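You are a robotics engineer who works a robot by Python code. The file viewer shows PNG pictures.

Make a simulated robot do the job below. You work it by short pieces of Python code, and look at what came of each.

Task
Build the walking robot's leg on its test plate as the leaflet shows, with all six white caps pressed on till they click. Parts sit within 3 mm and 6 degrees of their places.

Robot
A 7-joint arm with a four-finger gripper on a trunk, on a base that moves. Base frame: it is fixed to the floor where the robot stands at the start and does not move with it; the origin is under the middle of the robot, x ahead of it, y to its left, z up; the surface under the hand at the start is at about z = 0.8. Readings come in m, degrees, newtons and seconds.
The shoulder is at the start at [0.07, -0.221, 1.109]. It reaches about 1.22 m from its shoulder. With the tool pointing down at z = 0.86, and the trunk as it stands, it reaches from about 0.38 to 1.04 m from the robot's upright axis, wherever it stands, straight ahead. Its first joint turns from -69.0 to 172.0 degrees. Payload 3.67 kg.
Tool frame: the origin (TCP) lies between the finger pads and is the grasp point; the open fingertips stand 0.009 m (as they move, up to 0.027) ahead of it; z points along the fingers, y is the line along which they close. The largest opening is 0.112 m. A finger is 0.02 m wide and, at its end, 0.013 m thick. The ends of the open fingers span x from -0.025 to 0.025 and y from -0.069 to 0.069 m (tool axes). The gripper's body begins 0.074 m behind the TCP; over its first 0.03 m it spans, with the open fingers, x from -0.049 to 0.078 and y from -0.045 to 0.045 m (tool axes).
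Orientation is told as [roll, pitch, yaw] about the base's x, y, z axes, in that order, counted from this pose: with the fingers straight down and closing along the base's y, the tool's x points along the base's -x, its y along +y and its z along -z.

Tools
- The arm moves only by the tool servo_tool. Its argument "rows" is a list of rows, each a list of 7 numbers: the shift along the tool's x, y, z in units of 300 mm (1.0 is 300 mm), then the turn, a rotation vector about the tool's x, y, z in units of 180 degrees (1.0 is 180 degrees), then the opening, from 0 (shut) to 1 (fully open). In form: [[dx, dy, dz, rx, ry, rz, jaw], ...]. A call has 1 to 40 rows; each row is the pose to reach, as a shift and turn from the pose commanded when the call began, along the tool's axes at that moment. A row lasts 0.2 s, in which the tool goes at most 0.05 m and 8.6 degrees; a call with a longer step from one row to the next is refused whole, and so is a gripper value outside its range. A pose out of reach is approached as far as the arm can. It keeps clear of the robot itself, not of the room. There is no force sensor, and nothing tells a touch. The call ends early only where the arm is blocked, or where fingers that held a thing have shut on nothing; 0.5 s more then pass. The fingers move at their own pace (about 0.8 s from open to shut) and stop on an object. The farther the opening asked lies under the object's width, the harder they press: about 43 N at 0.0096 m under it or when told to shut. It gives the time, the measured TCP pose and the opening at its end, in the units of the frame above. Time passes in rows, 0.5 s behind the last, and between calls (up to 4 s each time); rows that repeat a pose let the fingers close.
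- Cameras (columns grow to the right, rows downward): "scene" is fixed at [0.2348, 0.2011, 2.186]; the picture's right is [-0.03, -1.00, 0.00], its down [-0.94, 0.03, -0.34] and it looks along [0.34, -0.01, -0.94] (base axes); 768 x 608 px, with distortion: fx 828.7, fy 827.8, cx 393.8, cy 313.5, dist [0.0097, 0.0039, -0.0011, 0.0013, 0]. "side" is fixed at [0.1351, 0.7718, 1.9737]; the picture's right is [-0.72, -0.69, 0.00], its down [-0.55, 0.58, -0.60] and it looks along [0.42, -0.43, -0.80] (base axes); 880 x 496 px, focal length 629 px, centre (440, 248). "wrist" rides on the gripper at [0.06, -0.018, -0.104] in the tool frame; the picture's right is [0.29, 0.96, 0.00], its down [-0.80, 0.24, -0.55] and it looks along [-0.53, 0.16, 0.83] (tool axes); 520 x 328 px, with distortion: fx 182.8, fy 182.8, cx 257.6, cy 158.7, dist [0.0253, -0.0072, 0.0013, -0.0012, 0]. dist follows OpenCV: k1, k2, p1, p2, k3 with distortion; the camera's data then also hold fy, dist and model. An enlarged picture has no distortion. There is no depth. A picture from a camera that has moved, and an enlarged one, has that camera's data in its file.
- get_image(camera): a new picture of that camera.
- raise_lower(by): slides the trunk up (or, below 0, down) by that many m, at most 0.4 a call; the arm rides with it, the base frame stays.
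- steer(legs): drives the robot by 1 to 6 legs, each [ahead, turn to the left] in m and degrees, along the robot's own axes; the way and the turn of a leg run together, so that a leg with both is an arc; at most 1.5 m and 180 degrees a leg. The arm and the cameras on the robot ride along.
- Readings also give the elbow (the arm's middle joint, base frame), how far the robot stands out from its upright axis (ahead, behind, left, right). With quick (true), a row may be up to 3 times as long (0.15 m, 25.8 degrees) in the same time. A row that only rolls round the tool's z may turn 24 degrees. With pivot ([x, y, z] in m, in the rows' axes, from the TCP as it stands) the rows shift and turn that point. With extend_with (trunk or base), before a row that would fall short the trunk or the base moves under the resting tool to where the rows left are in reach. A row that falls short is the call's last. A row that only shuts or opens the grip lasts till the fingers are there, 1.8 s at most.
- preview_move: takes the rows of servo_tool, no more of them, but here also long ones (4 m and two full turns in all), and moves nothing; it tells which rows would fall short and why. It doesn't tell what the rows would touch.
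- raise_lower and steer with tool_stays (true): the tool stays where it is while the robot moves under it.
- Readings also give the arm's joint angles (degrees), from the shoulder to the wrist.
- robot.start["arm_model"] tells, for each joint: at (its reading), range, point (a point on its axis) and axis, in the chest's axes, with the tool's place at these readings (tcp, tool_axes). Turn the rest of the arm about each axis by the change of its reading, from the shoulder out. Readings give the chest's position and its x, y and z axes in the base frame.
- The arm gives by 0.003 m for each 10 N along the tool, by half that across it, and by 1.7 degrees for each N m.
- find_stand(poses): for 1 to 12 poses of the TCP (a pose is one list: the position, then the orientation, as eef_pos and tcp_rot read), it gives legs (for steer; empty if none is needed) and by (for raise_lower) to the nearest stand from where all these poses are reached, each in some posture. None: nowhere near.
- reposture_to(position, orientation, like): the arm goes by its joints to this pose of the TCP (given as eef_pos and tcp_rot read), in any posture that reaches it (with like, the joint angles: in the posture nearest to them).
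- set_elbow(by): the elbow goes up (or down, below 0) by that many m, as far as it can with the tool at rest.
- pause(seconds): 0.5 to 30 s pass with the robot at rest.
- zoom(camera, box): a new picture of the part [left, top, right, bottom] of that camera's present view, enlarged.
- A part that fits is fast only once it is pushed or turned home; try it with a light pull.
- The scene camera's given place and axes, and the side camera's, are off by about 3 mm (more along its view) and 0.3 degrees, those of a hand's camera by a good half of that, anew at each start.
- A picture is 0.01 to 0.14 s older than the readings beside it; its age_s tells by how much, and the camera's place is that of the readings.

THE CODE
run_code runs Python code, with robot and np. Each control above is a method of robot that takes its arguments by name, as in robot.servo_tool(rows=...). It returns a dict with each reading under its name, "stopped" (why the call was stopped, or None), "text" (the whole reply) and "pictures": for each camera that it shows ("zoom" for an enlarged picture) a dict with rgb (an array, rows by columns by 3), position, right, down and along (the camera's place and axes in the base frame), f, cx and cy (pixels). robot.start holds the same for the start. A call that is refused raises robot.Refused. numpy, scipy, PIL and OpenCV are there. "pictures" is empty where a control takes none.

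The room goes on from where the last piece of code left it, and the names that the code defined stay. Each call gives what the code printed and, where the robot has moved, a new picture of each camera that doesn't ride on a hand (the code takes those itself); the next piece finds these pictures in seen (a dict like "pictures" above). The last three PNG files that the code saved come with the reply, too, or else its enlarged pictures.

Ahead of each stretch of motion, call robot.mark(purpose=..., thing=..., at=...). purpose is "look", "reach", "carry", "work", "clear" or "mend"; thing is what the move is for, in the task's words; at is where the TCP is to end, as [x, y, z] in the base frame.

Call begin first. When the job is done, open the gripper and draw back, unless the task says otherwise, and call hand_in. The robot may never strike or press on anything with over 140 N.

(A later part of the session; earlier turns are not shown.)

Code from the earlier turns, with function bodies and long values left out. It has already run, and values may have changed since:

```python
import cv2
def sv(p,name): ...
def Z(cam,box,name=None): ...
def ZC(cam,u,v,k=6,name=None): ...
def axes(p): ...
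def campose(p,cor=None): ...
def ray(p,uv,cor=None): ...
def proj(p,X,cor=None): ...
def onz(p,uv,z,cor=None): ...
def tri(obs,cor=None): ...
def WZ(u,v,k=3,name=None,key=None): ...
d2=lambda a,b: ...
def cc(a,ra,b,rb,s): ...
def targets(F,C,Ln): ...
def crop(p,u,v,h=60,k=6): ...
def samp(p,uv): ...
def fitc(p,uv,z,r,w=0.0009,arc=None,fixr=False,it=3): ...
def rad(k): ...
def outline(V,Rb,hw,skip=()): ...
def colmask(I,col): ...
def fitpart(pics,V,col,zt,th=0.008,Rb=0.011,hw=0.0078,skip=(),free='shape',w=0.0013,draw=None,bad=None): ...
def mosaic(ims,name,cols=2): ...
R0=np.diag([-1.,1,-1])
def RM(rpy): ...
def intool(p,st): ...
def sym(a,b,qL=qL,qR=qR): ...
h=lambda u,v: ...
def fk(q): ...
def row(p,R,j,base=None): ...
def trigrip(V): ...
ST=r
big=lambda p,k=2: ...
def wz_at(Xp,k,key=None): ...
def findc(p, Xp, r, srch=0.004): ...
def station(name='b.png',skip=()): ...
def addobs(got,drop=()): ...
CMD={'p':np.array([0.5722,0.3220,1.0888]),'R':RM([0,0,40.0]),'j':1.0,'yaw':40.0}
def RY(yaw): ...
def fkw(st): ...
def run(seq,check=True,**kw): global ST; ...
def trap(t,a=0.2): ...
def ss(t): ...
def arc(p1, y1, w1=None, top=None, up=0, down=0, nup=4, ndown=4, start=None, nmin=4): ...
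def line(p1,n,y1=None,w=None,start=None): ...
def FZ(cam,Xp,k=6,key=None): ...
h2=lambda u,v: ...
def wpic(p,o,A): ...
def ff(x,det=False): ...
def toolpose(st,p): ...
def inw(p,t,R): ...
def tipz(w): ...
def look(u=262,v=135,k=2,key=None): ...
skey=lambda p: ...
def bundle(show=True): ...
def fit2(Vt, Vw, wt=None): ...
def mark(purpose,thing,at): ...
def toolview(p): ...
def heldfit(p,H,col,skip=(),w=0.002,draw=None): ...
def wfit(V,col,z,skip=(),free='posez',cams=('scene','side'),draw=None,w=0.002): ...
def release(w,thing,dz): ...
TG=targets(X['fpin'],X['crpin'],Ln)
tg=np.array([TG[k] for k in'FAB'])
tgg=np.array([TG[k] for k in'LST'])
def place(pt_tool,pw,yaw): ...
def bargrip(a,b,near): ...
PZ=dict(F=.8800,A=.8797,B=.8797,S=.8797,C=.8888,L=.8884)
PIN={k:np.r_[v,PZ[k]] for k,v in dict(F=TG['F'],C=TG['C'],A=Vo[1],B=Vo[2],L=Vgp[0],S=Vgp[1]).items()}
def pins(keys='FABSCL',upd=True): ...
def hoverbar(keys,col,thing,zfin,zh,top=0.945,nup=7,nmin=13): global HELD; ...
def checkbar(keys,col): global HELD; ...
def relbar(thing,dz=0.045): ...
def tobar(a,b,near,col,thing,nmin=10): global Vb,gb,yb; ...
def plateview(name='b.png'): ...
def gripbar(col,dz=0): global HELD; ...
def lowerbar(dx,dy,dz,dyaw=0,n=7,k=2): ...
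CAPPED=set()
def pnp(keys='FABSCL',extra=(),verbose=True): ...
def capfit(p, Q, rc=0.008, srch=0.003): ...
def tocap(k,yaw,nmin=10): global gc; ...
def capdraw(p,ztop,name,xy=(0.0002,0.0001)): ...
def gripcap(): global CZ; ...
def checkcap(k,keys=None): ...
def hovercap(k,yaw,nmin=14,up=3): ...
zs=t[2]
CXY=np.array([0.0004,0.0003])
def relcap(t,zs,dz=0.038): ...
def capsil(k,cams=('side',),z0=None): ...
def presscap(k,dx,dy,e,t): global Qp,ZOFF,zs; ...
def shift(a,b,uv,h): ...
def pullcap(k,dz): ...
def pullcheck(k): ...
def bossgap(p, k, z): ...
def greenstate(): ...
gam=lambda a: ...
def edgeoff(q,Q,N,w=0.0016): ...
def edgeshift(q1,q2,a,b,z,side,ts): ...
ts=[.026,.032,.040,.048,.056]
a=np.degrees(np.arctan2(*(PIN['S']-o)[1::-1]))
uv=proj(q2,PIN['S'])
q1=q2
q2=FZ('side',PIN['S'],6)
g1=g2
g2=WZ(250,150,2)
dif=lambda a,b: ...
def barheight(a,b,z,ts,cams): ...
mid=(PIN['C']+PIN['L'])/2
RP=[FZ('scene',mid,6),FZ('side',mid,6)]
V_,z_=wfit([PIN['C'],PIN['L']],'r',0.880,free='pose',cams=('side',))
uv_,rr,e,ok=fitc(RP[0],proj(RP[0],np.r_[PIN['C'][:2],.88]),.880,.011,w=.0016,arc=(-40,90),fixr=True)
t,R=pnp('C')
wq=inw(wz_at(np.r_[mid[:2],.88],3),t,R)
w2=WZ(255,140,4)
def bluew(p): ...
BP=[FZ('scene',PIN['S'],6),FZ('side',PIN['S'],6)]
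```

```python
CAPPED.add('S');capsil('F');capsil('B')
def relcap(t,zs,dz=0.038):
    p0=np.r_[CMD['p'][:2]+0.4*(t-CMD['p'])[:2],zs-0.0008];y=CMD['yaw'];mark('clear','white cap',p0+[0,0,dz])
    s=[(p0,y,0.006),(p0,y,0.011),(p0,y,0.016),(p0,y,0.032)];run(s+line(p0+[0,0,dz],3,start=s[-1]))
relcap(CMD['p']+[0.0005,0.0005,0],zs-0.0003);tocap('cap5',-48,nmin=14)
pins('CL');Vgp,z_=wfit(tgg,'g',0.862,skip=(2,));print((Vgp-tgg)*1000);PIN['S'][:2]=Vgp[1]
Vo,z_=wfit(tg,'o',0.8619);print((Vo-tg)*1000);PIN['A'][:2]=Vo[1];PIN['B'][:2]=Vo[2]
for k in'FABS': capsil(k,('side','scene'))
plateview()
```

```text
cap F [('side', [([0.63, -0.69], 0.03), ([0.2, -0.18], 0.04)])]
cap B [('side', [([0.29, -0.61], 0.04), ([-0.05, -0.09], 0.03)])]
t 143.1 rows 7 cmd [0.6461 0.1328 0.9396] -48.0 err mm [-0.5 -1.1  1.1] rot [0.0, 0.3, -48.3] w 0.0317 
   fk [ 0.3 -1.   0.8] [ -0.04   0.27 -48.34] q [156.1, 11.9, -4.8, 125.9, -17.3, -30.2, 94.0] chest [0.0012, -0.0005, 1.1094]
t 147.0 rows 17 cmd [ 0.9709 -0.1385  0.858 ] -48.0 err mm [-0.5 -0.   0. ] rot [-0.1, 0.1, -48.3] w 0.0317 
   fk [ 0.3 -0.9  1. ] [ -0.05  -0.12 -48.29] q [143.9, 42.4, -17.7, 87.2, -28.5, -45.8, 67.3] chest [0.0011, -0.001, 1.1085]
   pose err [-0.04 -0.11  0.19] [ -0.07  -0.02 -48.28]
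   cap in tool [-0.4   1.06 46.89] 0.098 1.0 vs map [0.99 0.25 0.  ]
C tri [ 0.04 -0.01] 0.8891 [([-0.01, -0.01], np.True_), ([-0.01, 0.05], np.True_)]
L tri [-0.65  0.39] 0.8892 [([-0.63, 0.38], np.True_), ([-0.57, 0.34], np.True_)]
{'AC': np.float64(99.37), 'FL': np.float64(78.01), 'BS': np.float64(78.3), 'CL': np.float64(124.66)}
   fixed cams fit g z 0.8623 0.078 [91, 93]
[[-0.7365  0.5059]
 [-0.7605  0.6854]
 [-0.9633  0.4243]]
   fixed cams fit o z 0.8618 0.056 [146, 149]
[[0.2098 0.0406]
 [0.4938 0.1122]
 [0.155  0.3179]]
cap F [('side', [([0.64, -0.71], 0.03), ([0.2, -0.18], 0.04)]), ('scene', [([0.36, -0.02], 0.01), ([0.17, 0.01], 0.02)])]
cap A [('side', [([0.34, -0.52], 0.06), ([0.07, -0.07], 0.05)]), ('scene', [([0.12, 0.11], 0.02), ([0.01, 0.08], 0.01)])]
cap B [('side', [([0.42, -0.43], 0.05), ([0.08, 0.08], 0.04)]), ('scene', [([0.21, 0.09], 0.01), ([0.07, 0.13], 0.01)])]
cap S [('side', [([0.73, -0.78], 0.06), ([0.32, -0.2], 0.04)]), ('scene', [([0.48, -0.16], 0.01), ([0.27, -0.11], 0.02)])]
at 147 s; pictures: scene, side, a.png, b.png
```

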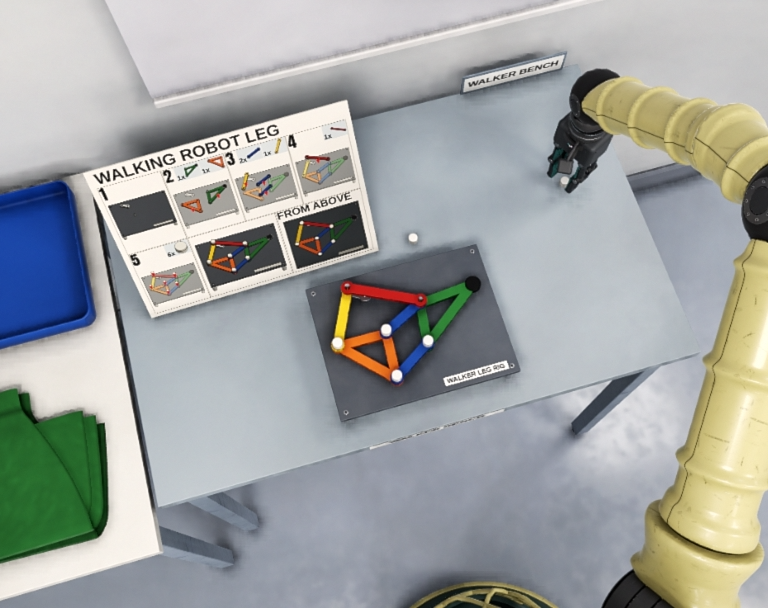

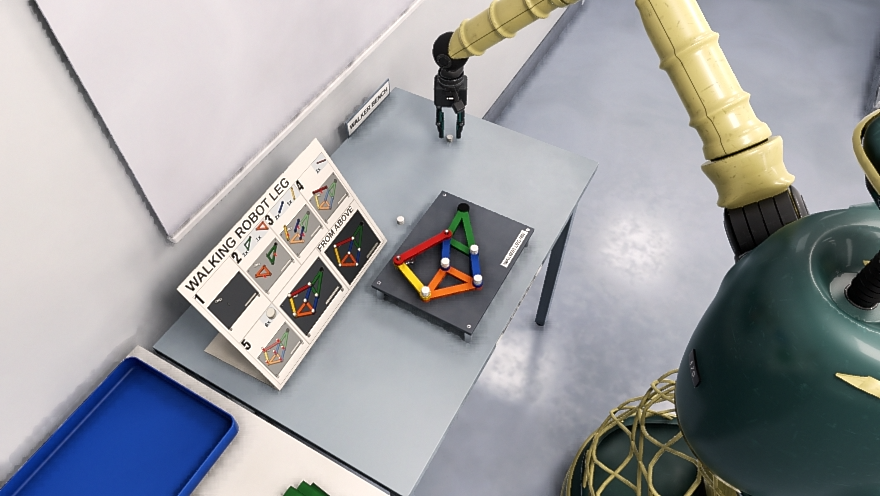

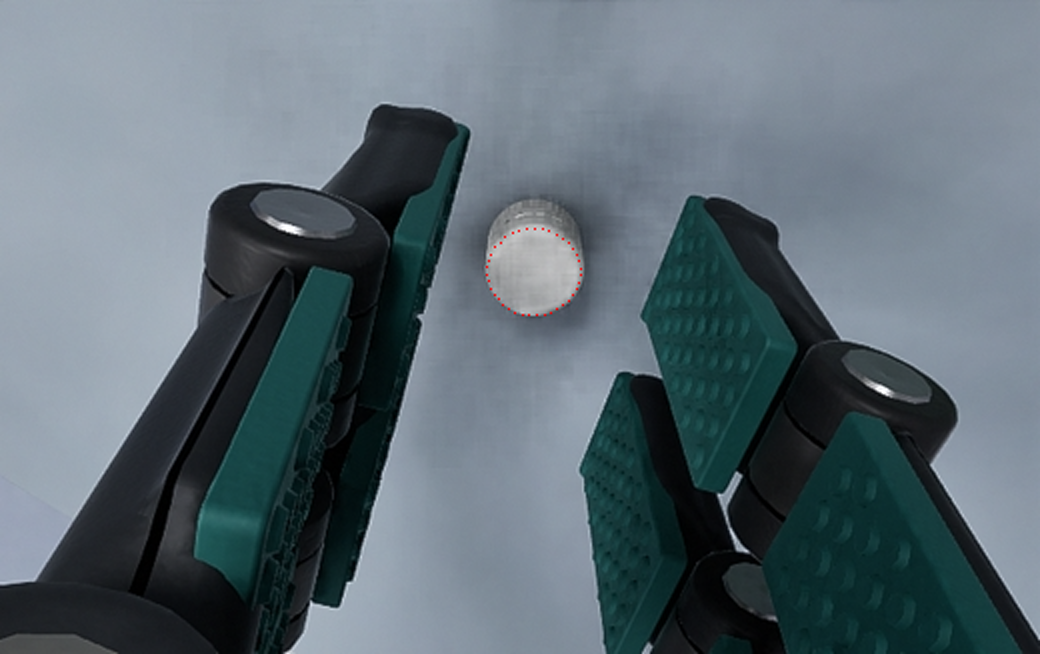

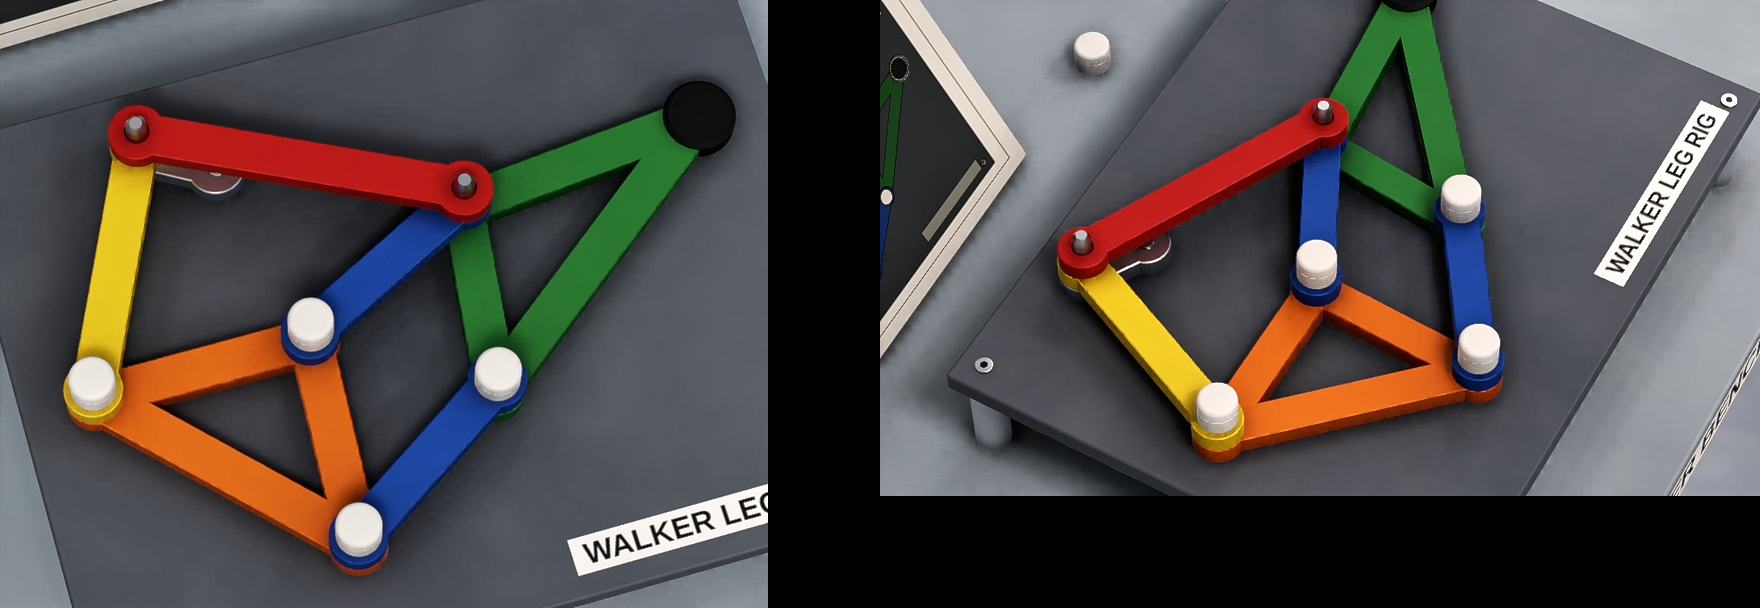

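```python
def captri(k):
    ob=[]
    for cm in('scene','side'):
        q=FZ(cm,PIN[k],6);o,_=campose(q);a=np.degrees(np.arctan2(*(PIN[k]-o)[1::-1]));Q=PIN[k]+[0,0,0.0042]
        uv,rr,e,ok=fitc(q,proj(q,Q),Q[2],0.0085,w=0.0014,arc=(a-80,a+80),fixr=True);ob.append((q,uv,e))
    Q,_=tri([o[:2] for o in ob]);print('   cap',k,'off place mm',np.round((Q[:2]-TG[k])*1000,2),'top over pin top',round((Q[2]-PZ[k])*1000,2),[round(float(o[2]),2) for o in ob])
for k in'FABS': captri(k)
pc=gripcap();assert 0.012<ST['width']<0.0142
e_,t,R=hovercap('L',-45,nmin=14,up=2)
```

```text
cap F off place mm [ 0.02 -0.03] top over pin top 4.84 [0.01, 0.03]
   cap A off place mm [0.23 0.15] top over pin top 4.74 [0.02, 0.07]
   cap B off place mm [0.12 0.43] top over pin top 4.51 [0.01, 0.05]
   cap S off place mm [-0.63  0.6 ] top over pin top 4.68 [0.01, 0.06]
t 148.4 rows 4 cmd [ 0.9716 -0.1382  0.8292] -48.0 err mm [-0.1  0.1 -0.1] rot [-0.1, 0.2, -48.3] w 0.0134 
   fk [-0.5 -0.9  0.1] [ -0.1    0.08 -48.23] q [141.0, 43.1, -16.8, 86.8, -28.2, -43.8, 67.0] chest [0.0011, -0.0011, 1.1085]
   pose err [-0.29 -0.19  0.56] [ -0.1    0.1  -48.26]
   CZ 0.01775817120261236 cap in tool [-0.4823  0.9885 18.3582] 0.071 0.84
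t 151.9 rows 16 cmd [0.7177 0.1425 0.9239] -45.0 err mm [-0.3  0.   0. ] rot [-0.2, 0.2, -45.3] w 0.0134 
   fk [-0.2 -0.6  0.8] [ -0.23   0.18 -45.29] q [150.6, 15.7, -4.7, 116.7, -20.2, -34.0, 90.2] chest [0.001, -0.0009, 1.1086]
   pnp ['C', 'sTL', 'sTR', 'sBR'] res [-0.13 -0.04  0.04  0.02  0.07 -0.03 -0.01  0.06] tool-cmd [-0.4  -0.24  0.76] [ -0.31   0.26 -45.29]
   cap bottom - pin top (mm) [-0.61 -0.26  5.76]
   cap in tool [-0.6834  0.8357 18.3582] 0.108 0.92
at 152 s; pictures: scene, side, a.png
```

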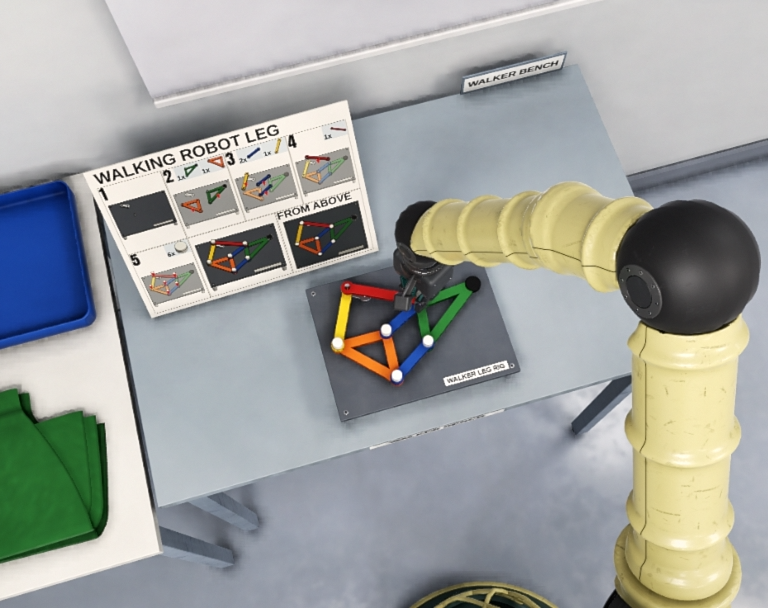

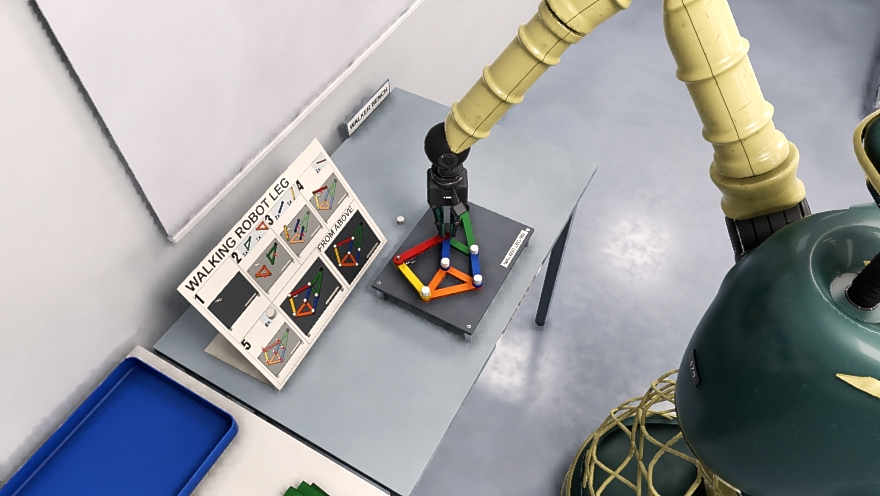

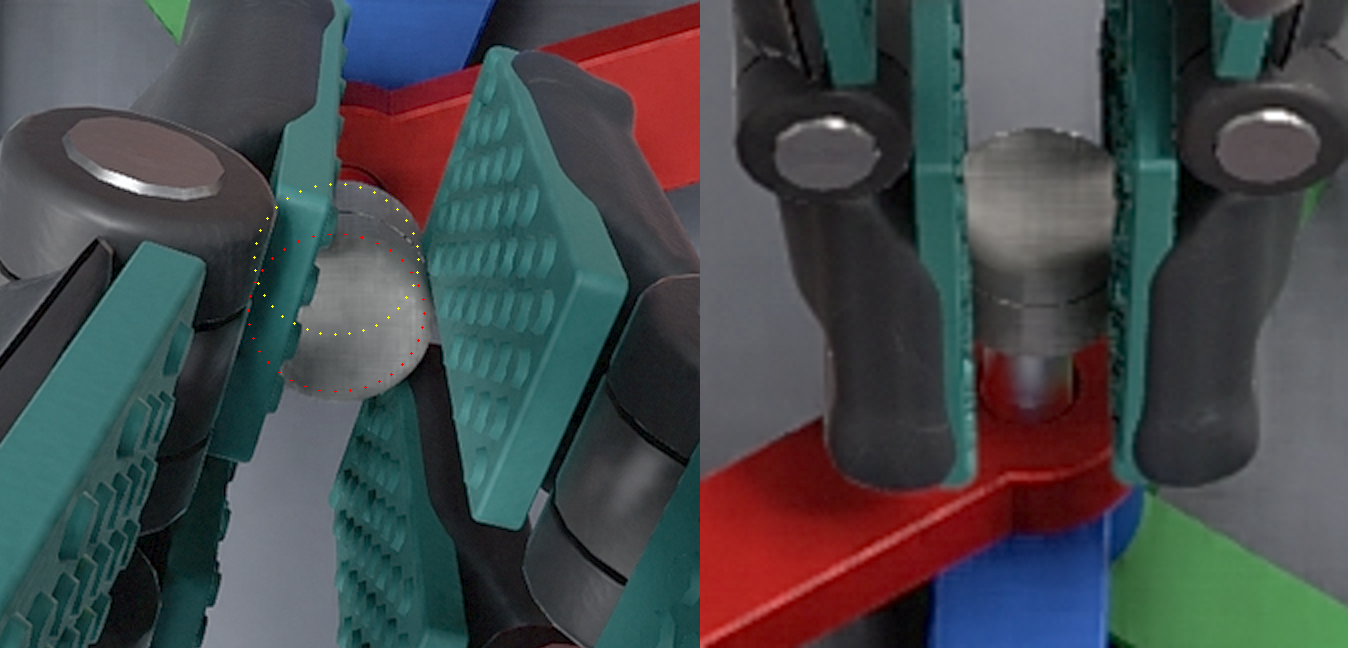

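```python
CZ-=0.0006;e_[2]+=0.0006
e_,t,R=presscap('L',0.0009,0.0001,e_,t);captri('S');V_,z_=wfit(tgg,'g',0.862,skip=(2,))
assert e_[2]<-7.0e-3
e_,t,R=pullcap('L',0.0004);captri('S');V_,z_=wfit(tgg,'g',0.862,skip=(2,));print((V_-tgg)*1000);captri('F');captri('B')
```

```text
t 153.7 rows 8 cmd [0.7186 0.1426 0.8992] -45.0 err mm [-0.6 -0.1 10.2] rot [-0.1, 0.0, -45.3] w 0.0134 
   fk [-1.2 -0.2 10. ] [ -0.12  -0.06 -45.12] q [148.9, 15.4, -4.9, 116.6, -20.1, -32.3, 89.9] chest [-0.0013, -0.0007, 1.1079]
   pnp ['C', 'sTL', 'sTR', 'sBR'] res [-0.15 -0.01  0.05 -0.03  0.1  -0.02 -0.02  0.05] tool-cmd [-0.68 -0.34 11.33] [ -0.14   0.07 -45.24]
   cap bottom - pin top (mm) [ 0.14 -0.27 -7.77]
   cap in tool [-0.1395  0.8825 17.7582] 0.115 0.9
   cap S off place mm [-0.66  0.34] top over pin top 4.65 [0.01, 0.06]
   fixed cams fit g z 0.8622 0.055 [78, 56]
t 155.8 rows 5 cmd [0.7186 0.1426 0.9109] -45.0 err mm [0.2 0.5 0.7] rot [-0.2, 0.1, -45.3] w 0.0134 
   fk [ 0.6 -0.6  2.5] [ -0.21   0.1  -45.2 ] q [149.2, 15.3, -4.9, 116.6, -19.7, -32.6, 89.7] chest [0.0015, -0.0018, 1.1102]
   pnp ['C', 'sTL', 'sTR', 'sBR'] res [-0.19 -0.04  0.06  0.    0.12 -0.   -0.01  0.03] tool-cmd [-0.16  0.41  1.3 ] [ -0.22   0.17 -45.26]
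   cap bottom - pin top (mm) [ 0.61  0.49 -6.07]
   cap in tool [-0.1678  0.8793 17.7582] 0.095 0.88
   tool rose 1.7 free would be 1.16
   side shifts px: cap top [ 0.74 -4.18] lowest boss [-2.77  0.04]
   wrist shift px of lowest boss [-0.08  0.04]
   cap S off place mm [-0.18  0.98] top over pin top 5.85 [0.01, 0.05]
   fixed cams fit g z 0.8634 0.086 [83, 53]
[[-0.1134  0.7894]
 [-0.1435  1.0151]
 [-0.3986  0.6869]]
   cap F off place mm [-0.01 -0.01] top over pin top 4.87 [0.01, 0.04]
   cap B off place mm [0.15 0.39] top over pin top 4.54 [0.01, 0.05]
at 156 s; pictures: scene, side, a.png
```

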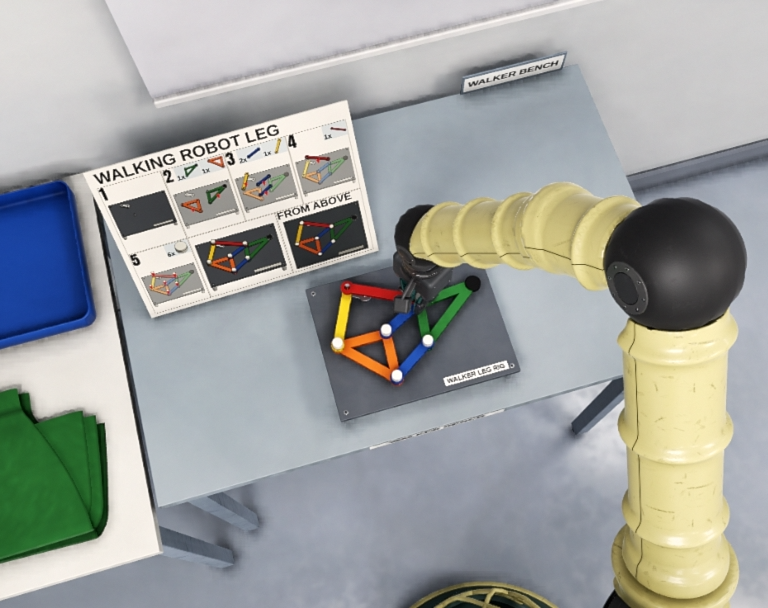

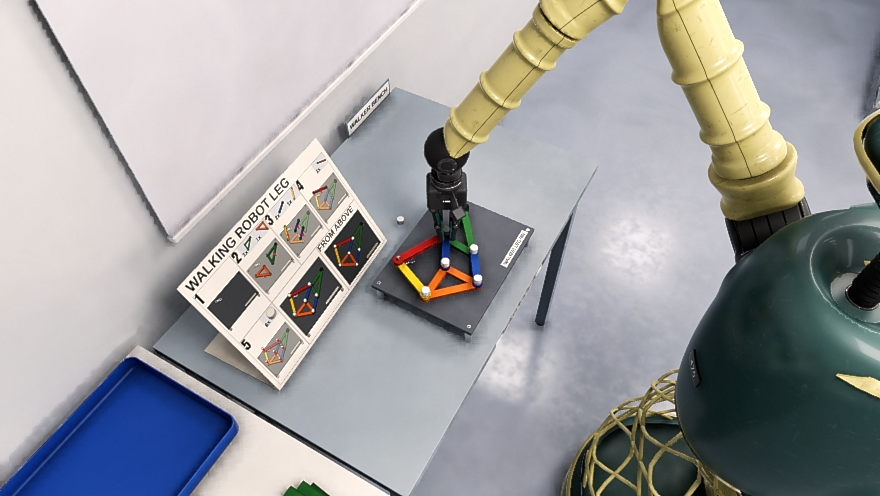

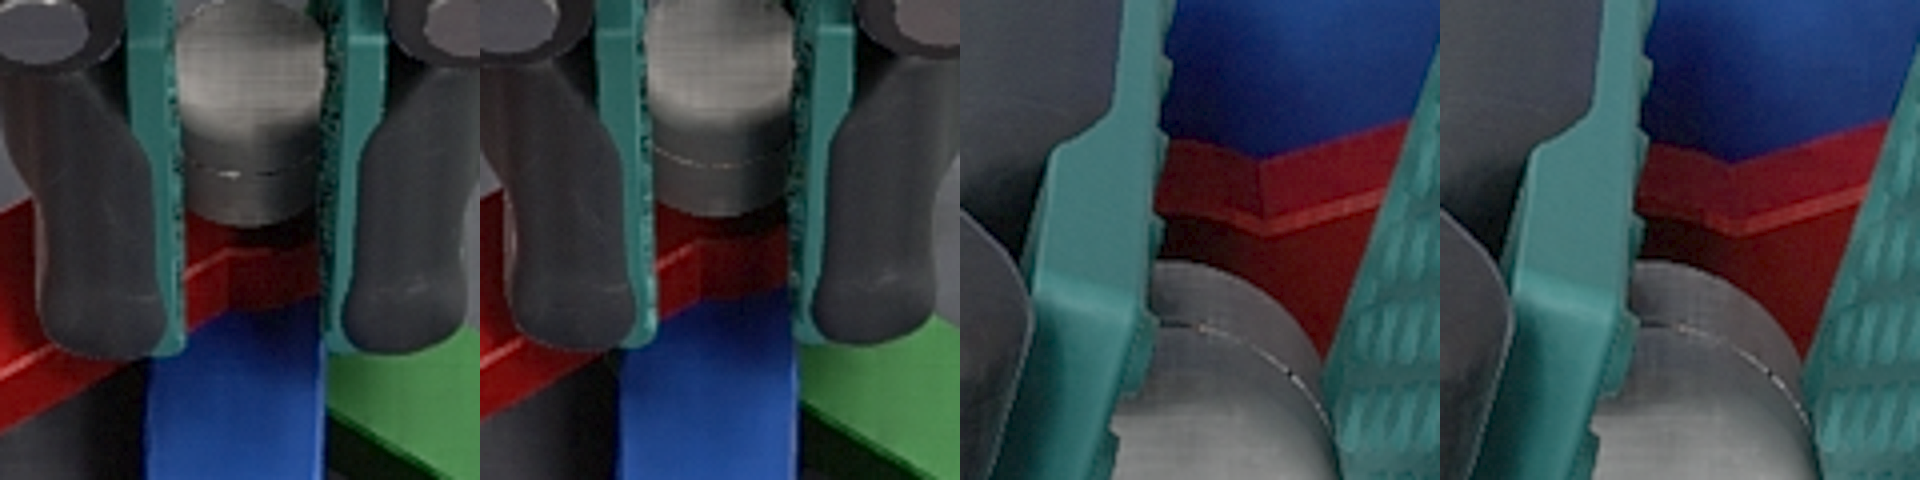

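```python
CAPPED.add('L')
relcap(CMD['p']+[0.0003,-0.0015,0],zs-0.0006,0.034);tocap('cap4',-32,nmin=10)
pins('C');Vgp,z_=wfit(tgg,'g',0.862,skip=(2,));print((Vgp-tgg)*1000);PIN['S'][:2]=Vgp[1];PIN['L'][:2]=Vgp[0]
for k in'FABSL': captri(k)
mosaic([FZ('scene',CMD['p']+[0,0,.04],4),FZ('side',CMD['p']+[0,0,.04],4)],'c.png')
```

```text
t 158.8 rows 7 cmd [0.7187 0.142  0.9431] -45.0 err mm [-0.9  0.1  0.4] rot [-0.2, 0.2, -45.0] w 0.0316 
   fk [ 0.  -1.4  2.3] [ -0.25   0.17 -44.88] q [152.3, 15.7, -4.7, 116.4, -19.8, -36.0, 89.4] chest [0.0015, -0.0018, 1.1107]
t 161.3 rows 10 cmd [0.864  0.1479 0.858 ] -32.0 err mm [-0.4  0.5 -0.7] rot [0.1, 0.2, -32.1] w 0.0316 
   fk [-0.7 -0.6 -1.8] [ -0.05   0.19 -32.17] q [136.3, 24.4, -1.4, 96.4, -25.8, -40.0, 74.0] chest [0.0009, -0.0001, 1.1082]
   pose err [-0.38 -0.21 -0.82] [  0.01   0.16 -32.12]
   cap in tool [-0.4   0.32 45.88] 0.08 1.0 vs map [ 0.02 -0.08  0.  ]
C tri [0.06 0.01] 0.8891 [([-0.0, -0.0], np.True_), ([0.04, 0.05], np.True_)]
{'AC': np.float64(99.59), 'FL': np.float64(78.01), 'BS': np.float64(77.88), 'CL': np.float64(124.68)}
   fixed cams fit g z 0.8622 0.074 [89, 91]
[[-0.5491  0.8519]
 [-0.5458  0.8279]
 [-0.5187  0.8629]]
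   cap F off place mm [ 0.02 -0.03] top over pin top 4.84 [0.01, 0.03]
   cap A off place mm [0.24 0.15] top over pin top 4.73 [0.02, 0.07]
   cap B off place mm [0.17 0.38] top over pin top 4.53 [0.01, 0.04]
   cap S off place mm [-0.44  0.74] top over pin top 4.67 [0.01, 0.05]
   cap L off place mm [-0.57  0.69] top over pin top 4.77 [0.01, 0.06]
at 161 s; pictures: scene, side, a.png, c.png
```

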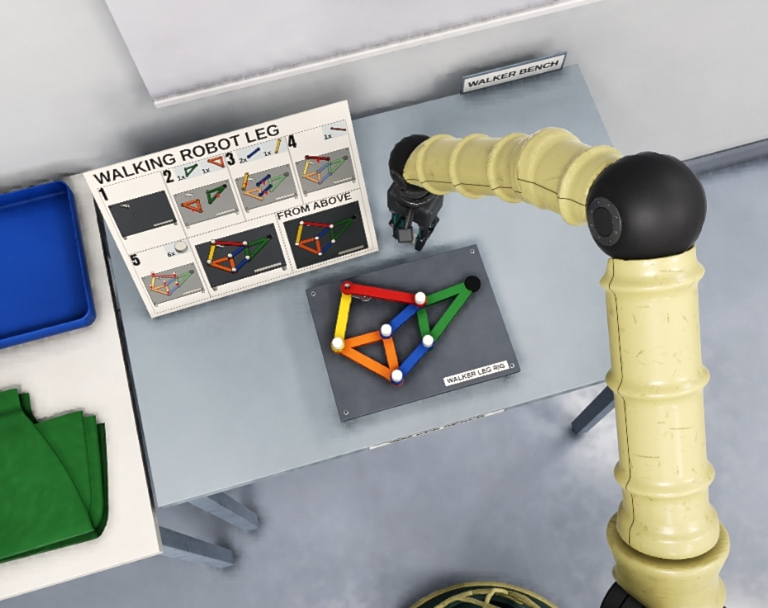

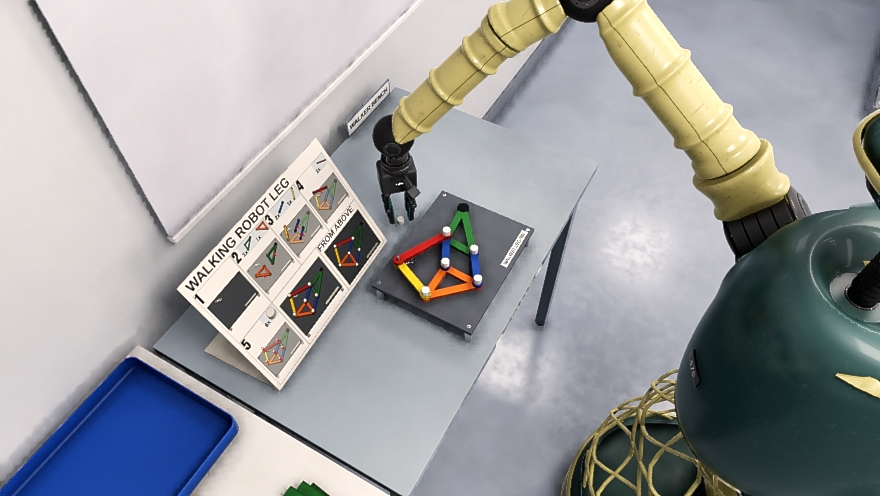

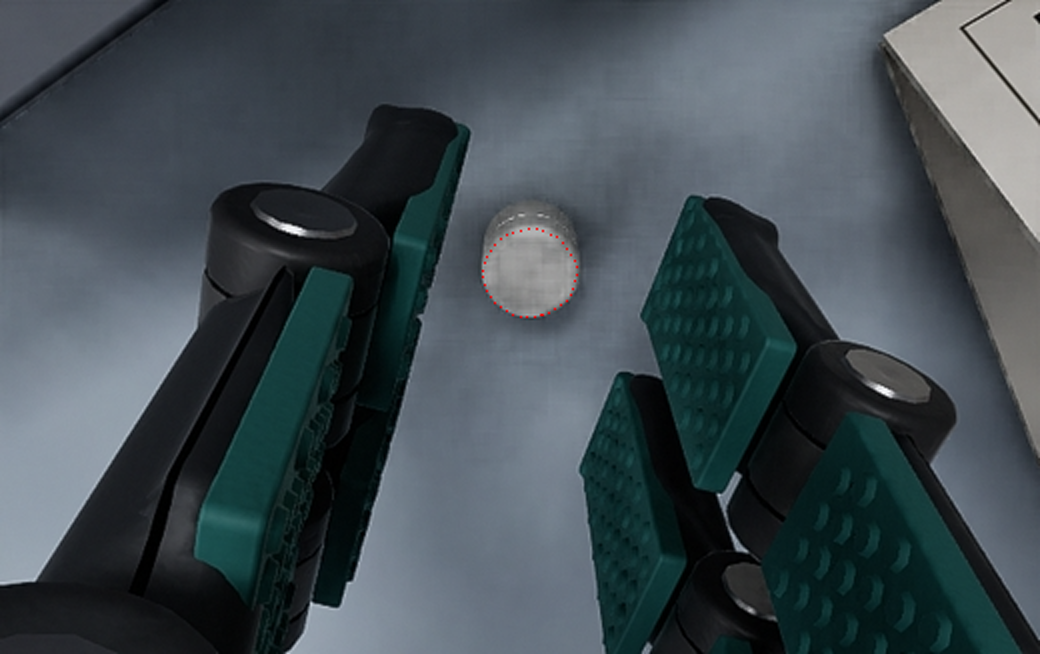

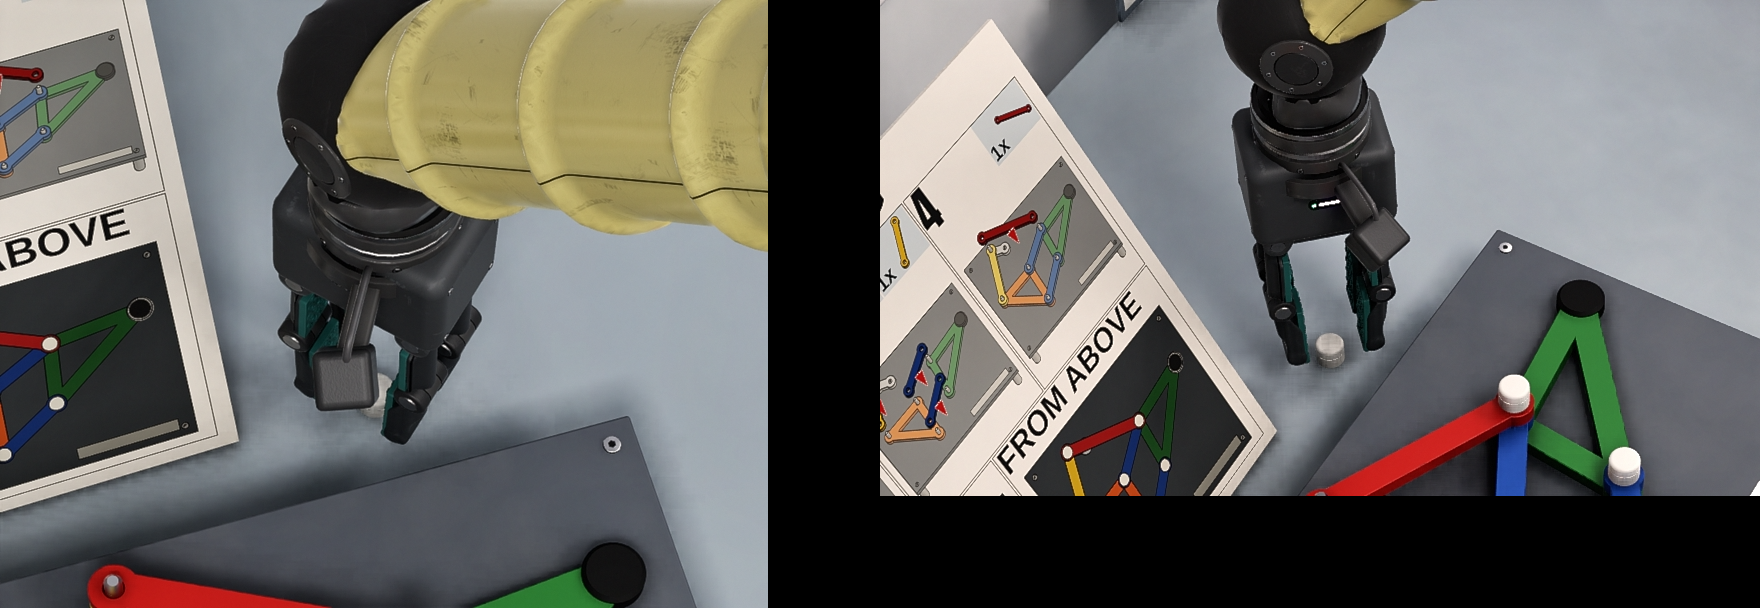

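```python
pc=gripcap();assert 0.012<ST['width']<0.0142
e_,t,R=hovercap('C',-40,nmin=13,up=4)
```

```text
t 162.8 rows 4 cmd [0.8643 0.148  0.8292] -32.0 err mm [-1.6  0.3  0.3] rot [0.1, 0.2, -32.1] w 0.013 
   fk [-1.3  1.  -0.3] [  0.08   0.18 -32.1 ] q [133.8, 24.2, -1.3, 96.1, -25.6, -37.7, 73.9] chest [0.0006, -0.0003, 1.1082]
   pose err [-1.36  0.59 -0.19] [  0.1    0.18 -32.09]
   CZ 0.017014050987804397 cap in tool [-0.2107  0.8058 17.6141] 0.108 0.9
t 165.7 rows 13 cmd [0.7443 0.2643 0.9232] -40.0 err mm [-0.7  1.2 -0.4] rot [0.1, 0.0, -39.9] w 0.013 
   fk [ 0.1  0.7 -1. ] [  0.06  -0.01 -39.95] q [142.5, 11.2, 3.8, 104.1, -17.7, -39.7, 89.8] chest [0.0009, -0.0002, 1.1075]
   pnp ['sTL'] res [-0.02 -0.  ] tool-cmd [-0.01  0.8  -0.46] [  0.08  -0.02 -39.94]
   cap bottom - pin top (mm) [0.03 0.83 4.54]
   cap in tool [-0.3387  0.7463 17.6141] 0.09 0.88
at 166 s; pictures: scene, side, a.png
```

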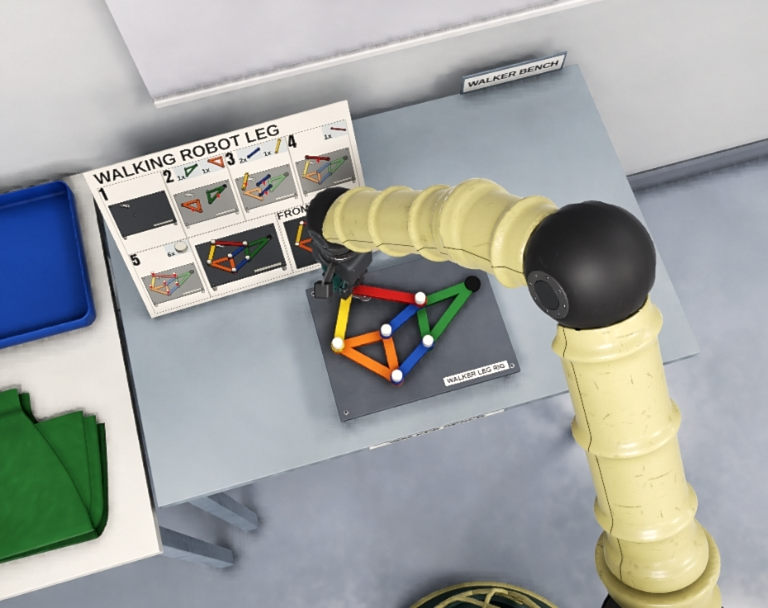

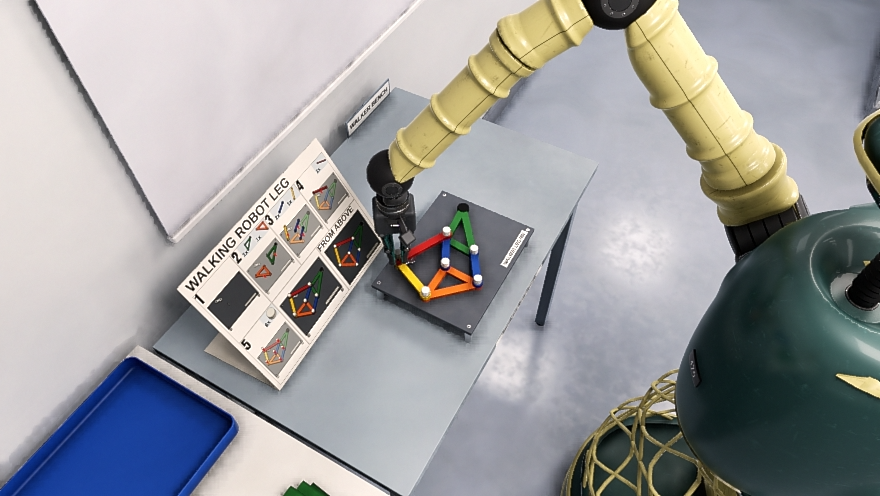

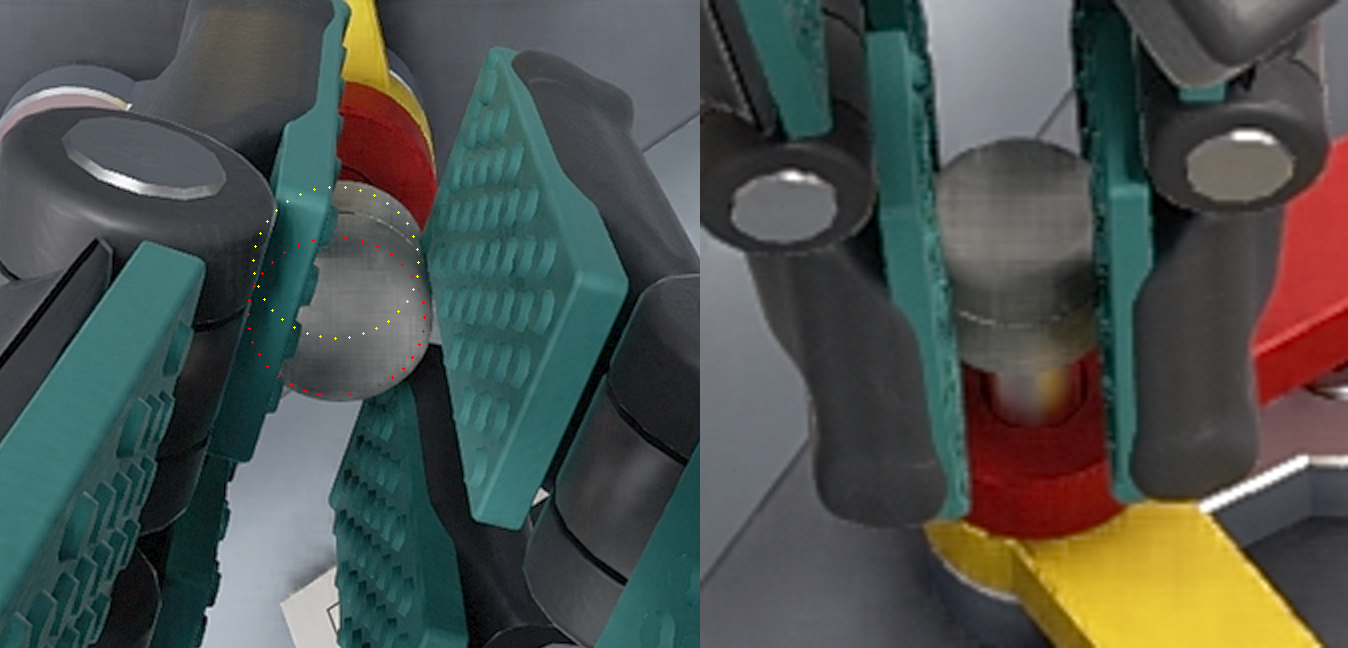

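```python
e_,t,R=presscap('C',0.0,-0.00065,e_,t);gp=WZ(260,164,1)
assert e_[2]<-6.9e-3
e_,t,R=pullcap('C',0.0009);g2=WZ(260,164,1)
mosaic([cv2.resize(dif(gp,g2),None,fx=2,fy=2),gam(big(g2))],'b.png',1)
```

```text
t 167.4 rows 8 cmd [0.7443 0.2637 0.8991] -40.0 err mm [-0.7  0.3 10.3] rot [0.3, 0.0, -39.9] w 0.013 
   fk [-0.2  1.1 10.9] [  0.34  -0.12 -39.84] q [141.3, 11.0, 3.5, 104.1, -17.6, -38.2, 89.5] chest [-0.0014, -0.0004, 1.1084]
   pnp ['sTL'] res [-0.01 -0.01] tool-cmd [ 0.1   0.74 10.69] [  0.33  -0.07 -39.86]
   cap bottom - pin top (mm) [ 0.24  0.19 -8.41]
   cap in tool [-0.2984  0.7339 17.6141] 0.104 0.86
t 168.8 rows 5 cmd [0.7443 0.2637 0.9107] -40.0 err mm [-0.6  0.3 -1.2] rot [0.2, 0.1, -39.9] w 0.013 
   fk [-0.6  1.5  0.1] [  0.24   0.12 -39.84] q [141.5, 11.5, 3.9, 104.3, -18.3, -38.4, 90.1] chest [0.0002, 0.0003, 1.1091]
   pnp ['sTL'] res [-0.02  0.01] tool-cmd [-0.03  0.66 -0.43] [  0.19   0.1  -39.85]
   cap bottom - pin top (mm) [-0.    0.12 -7.94]
   cap in tool [-0.2125  0.7673 17.6141] 0.071 0.86
   tool rose 0.47 free would be 0.44
   side shifts px: cap top [0.03 0.31] lowest boss [-0.02 -0.02]
   wrist shift px of lowest boss [0.18 0.31]
at 169 s; pictures: scene, side, a.png, b.png
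```

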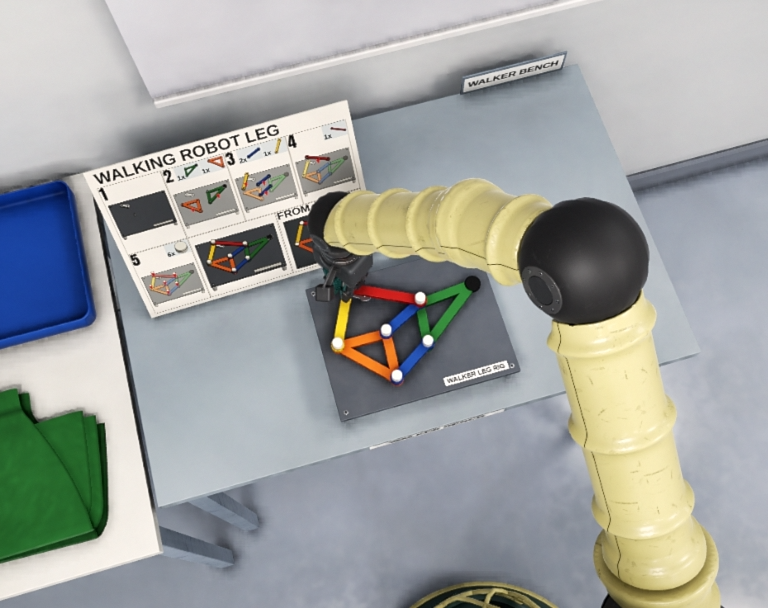

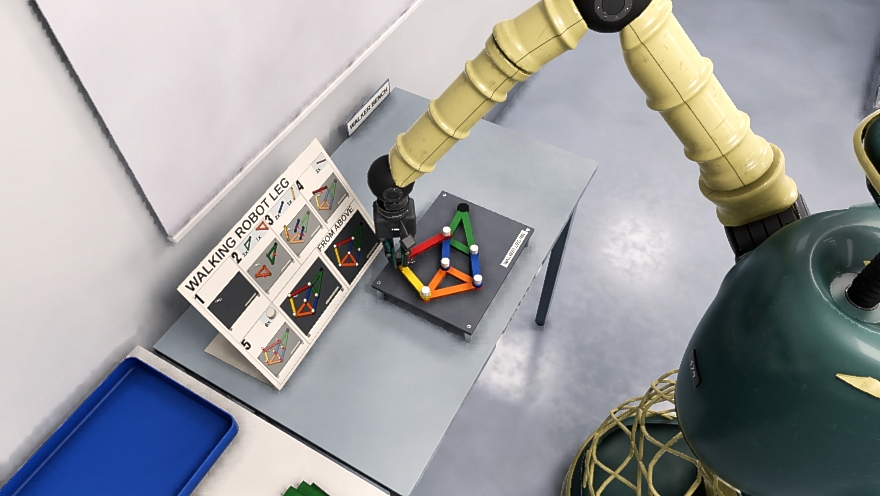

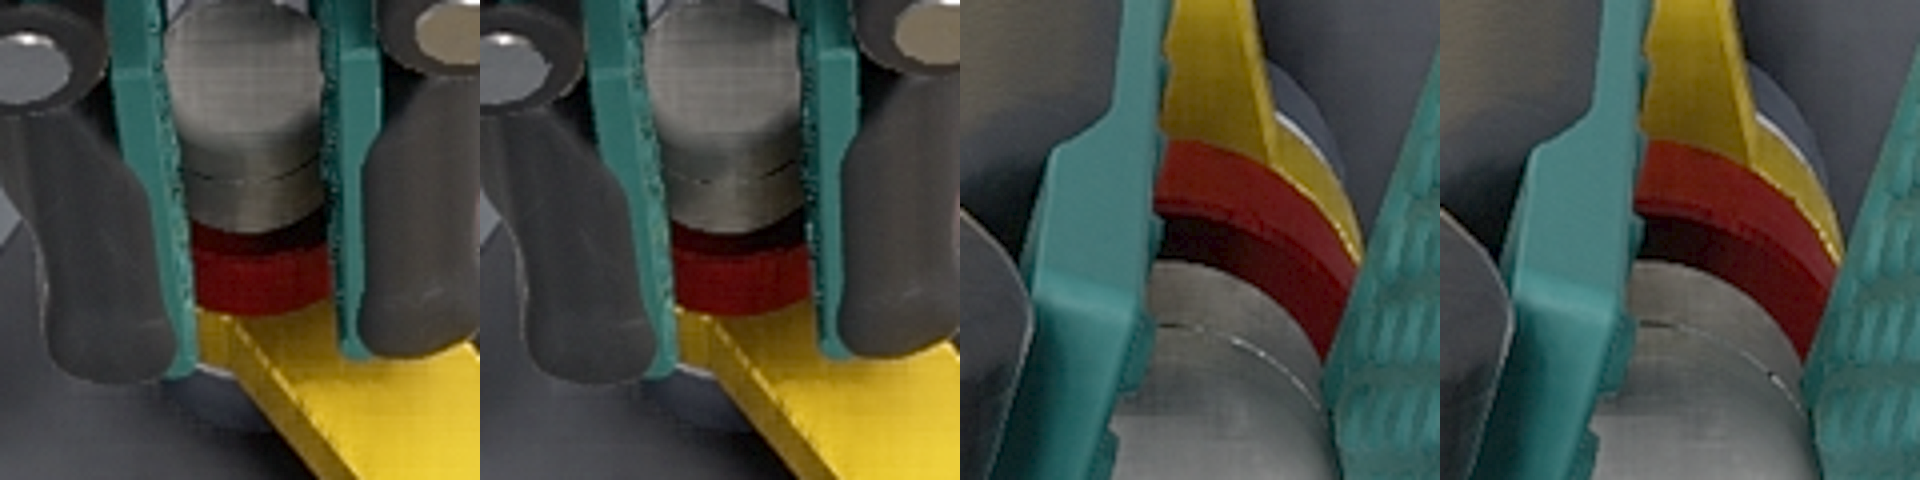

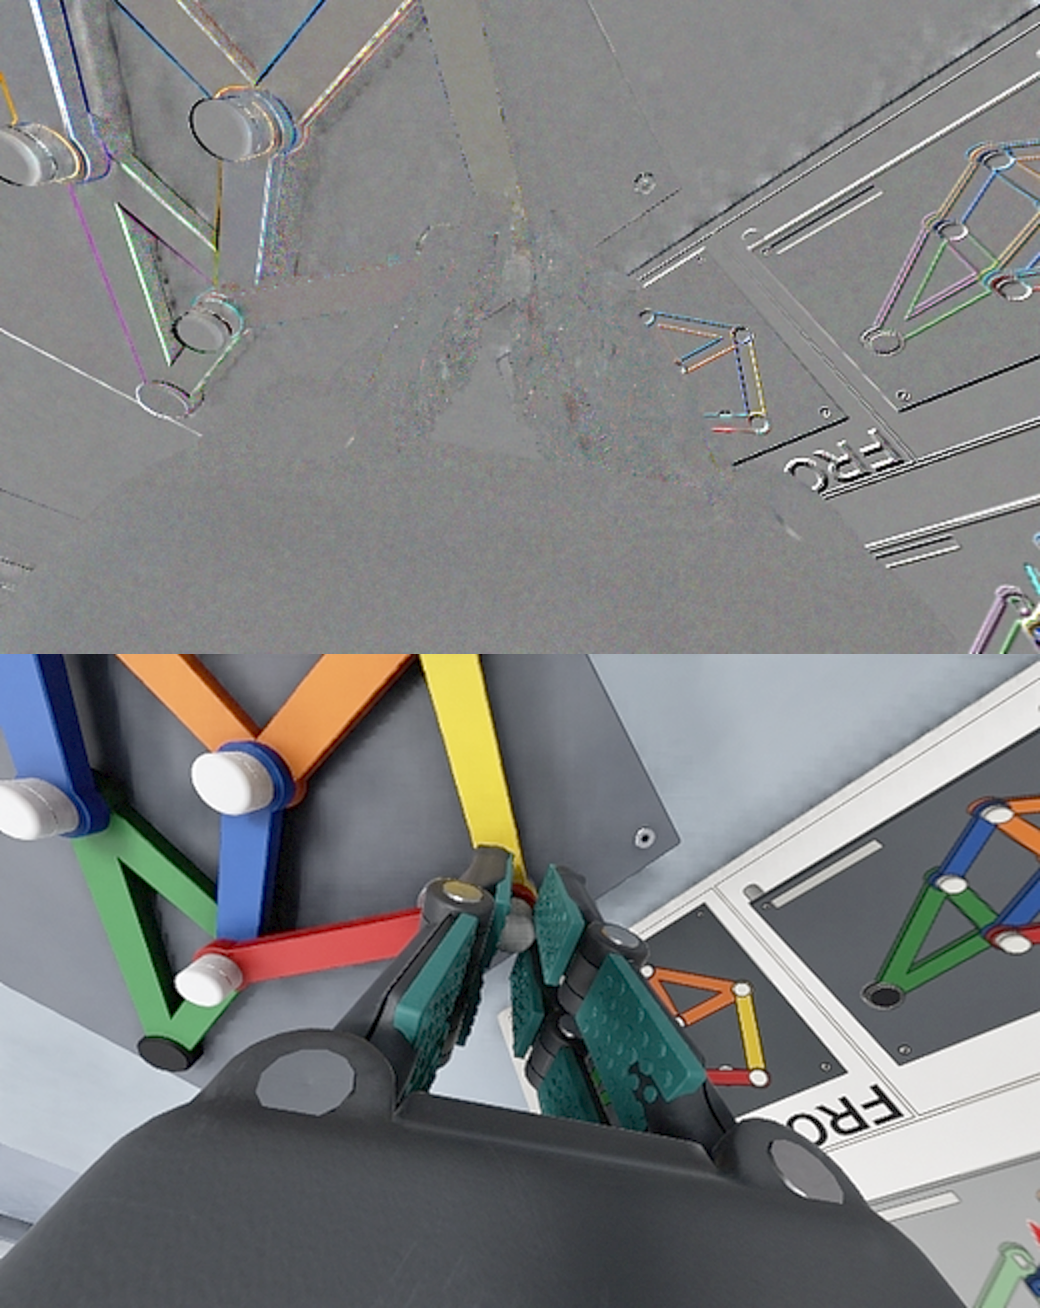

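```python
gp=g2
run([(CMD['p']+[0,0,d_],CMD['yaw'],0.002) for d_ in(0.0004,0.0007)])
e_,t,R=pullcheck('C');g2=WZ(260,164,1)
mosaic([cv2.resize(dif(gp,g2),None,fx=2,fy=2)],'b.png',1)
```

```text
t 169.3 rows 2 cmd [0.7443 0.2637 0.9114] -40.0 err mm [-0.6  0.3 -1.8] rot [0.2, 0.2, -39.9] w 0.013 
   fk [-0.6  0.9 -0.7] [  0.14   0.19 -39.9 ] q [141.5, 11.6, 3.9, 104.3, -18.3, -38.5, 90.1] chest [0.0002, 0.0004, 1.1091]
   pnp ['sTL'] res [-0.02  0.  ] tool-cmd [ 0.01  0.67 -1.12] [  0.17   0.19 -39.87]
   cap bottom - pin top (mm) [-0.01  0.15 -7.92]
   cap in tool [-0.1955  0.7744 17.6141] 0.067 0.84
   tool rose 0.48 free would be 1.14
   side shifts px: cap top [ 0.07 -0.02] lowest boss [-0.01 -0.03]
   wrist shift px of lowest boss [0.06 0.47]
at 169 s; pictures: scene, side, a.png, b.png
```

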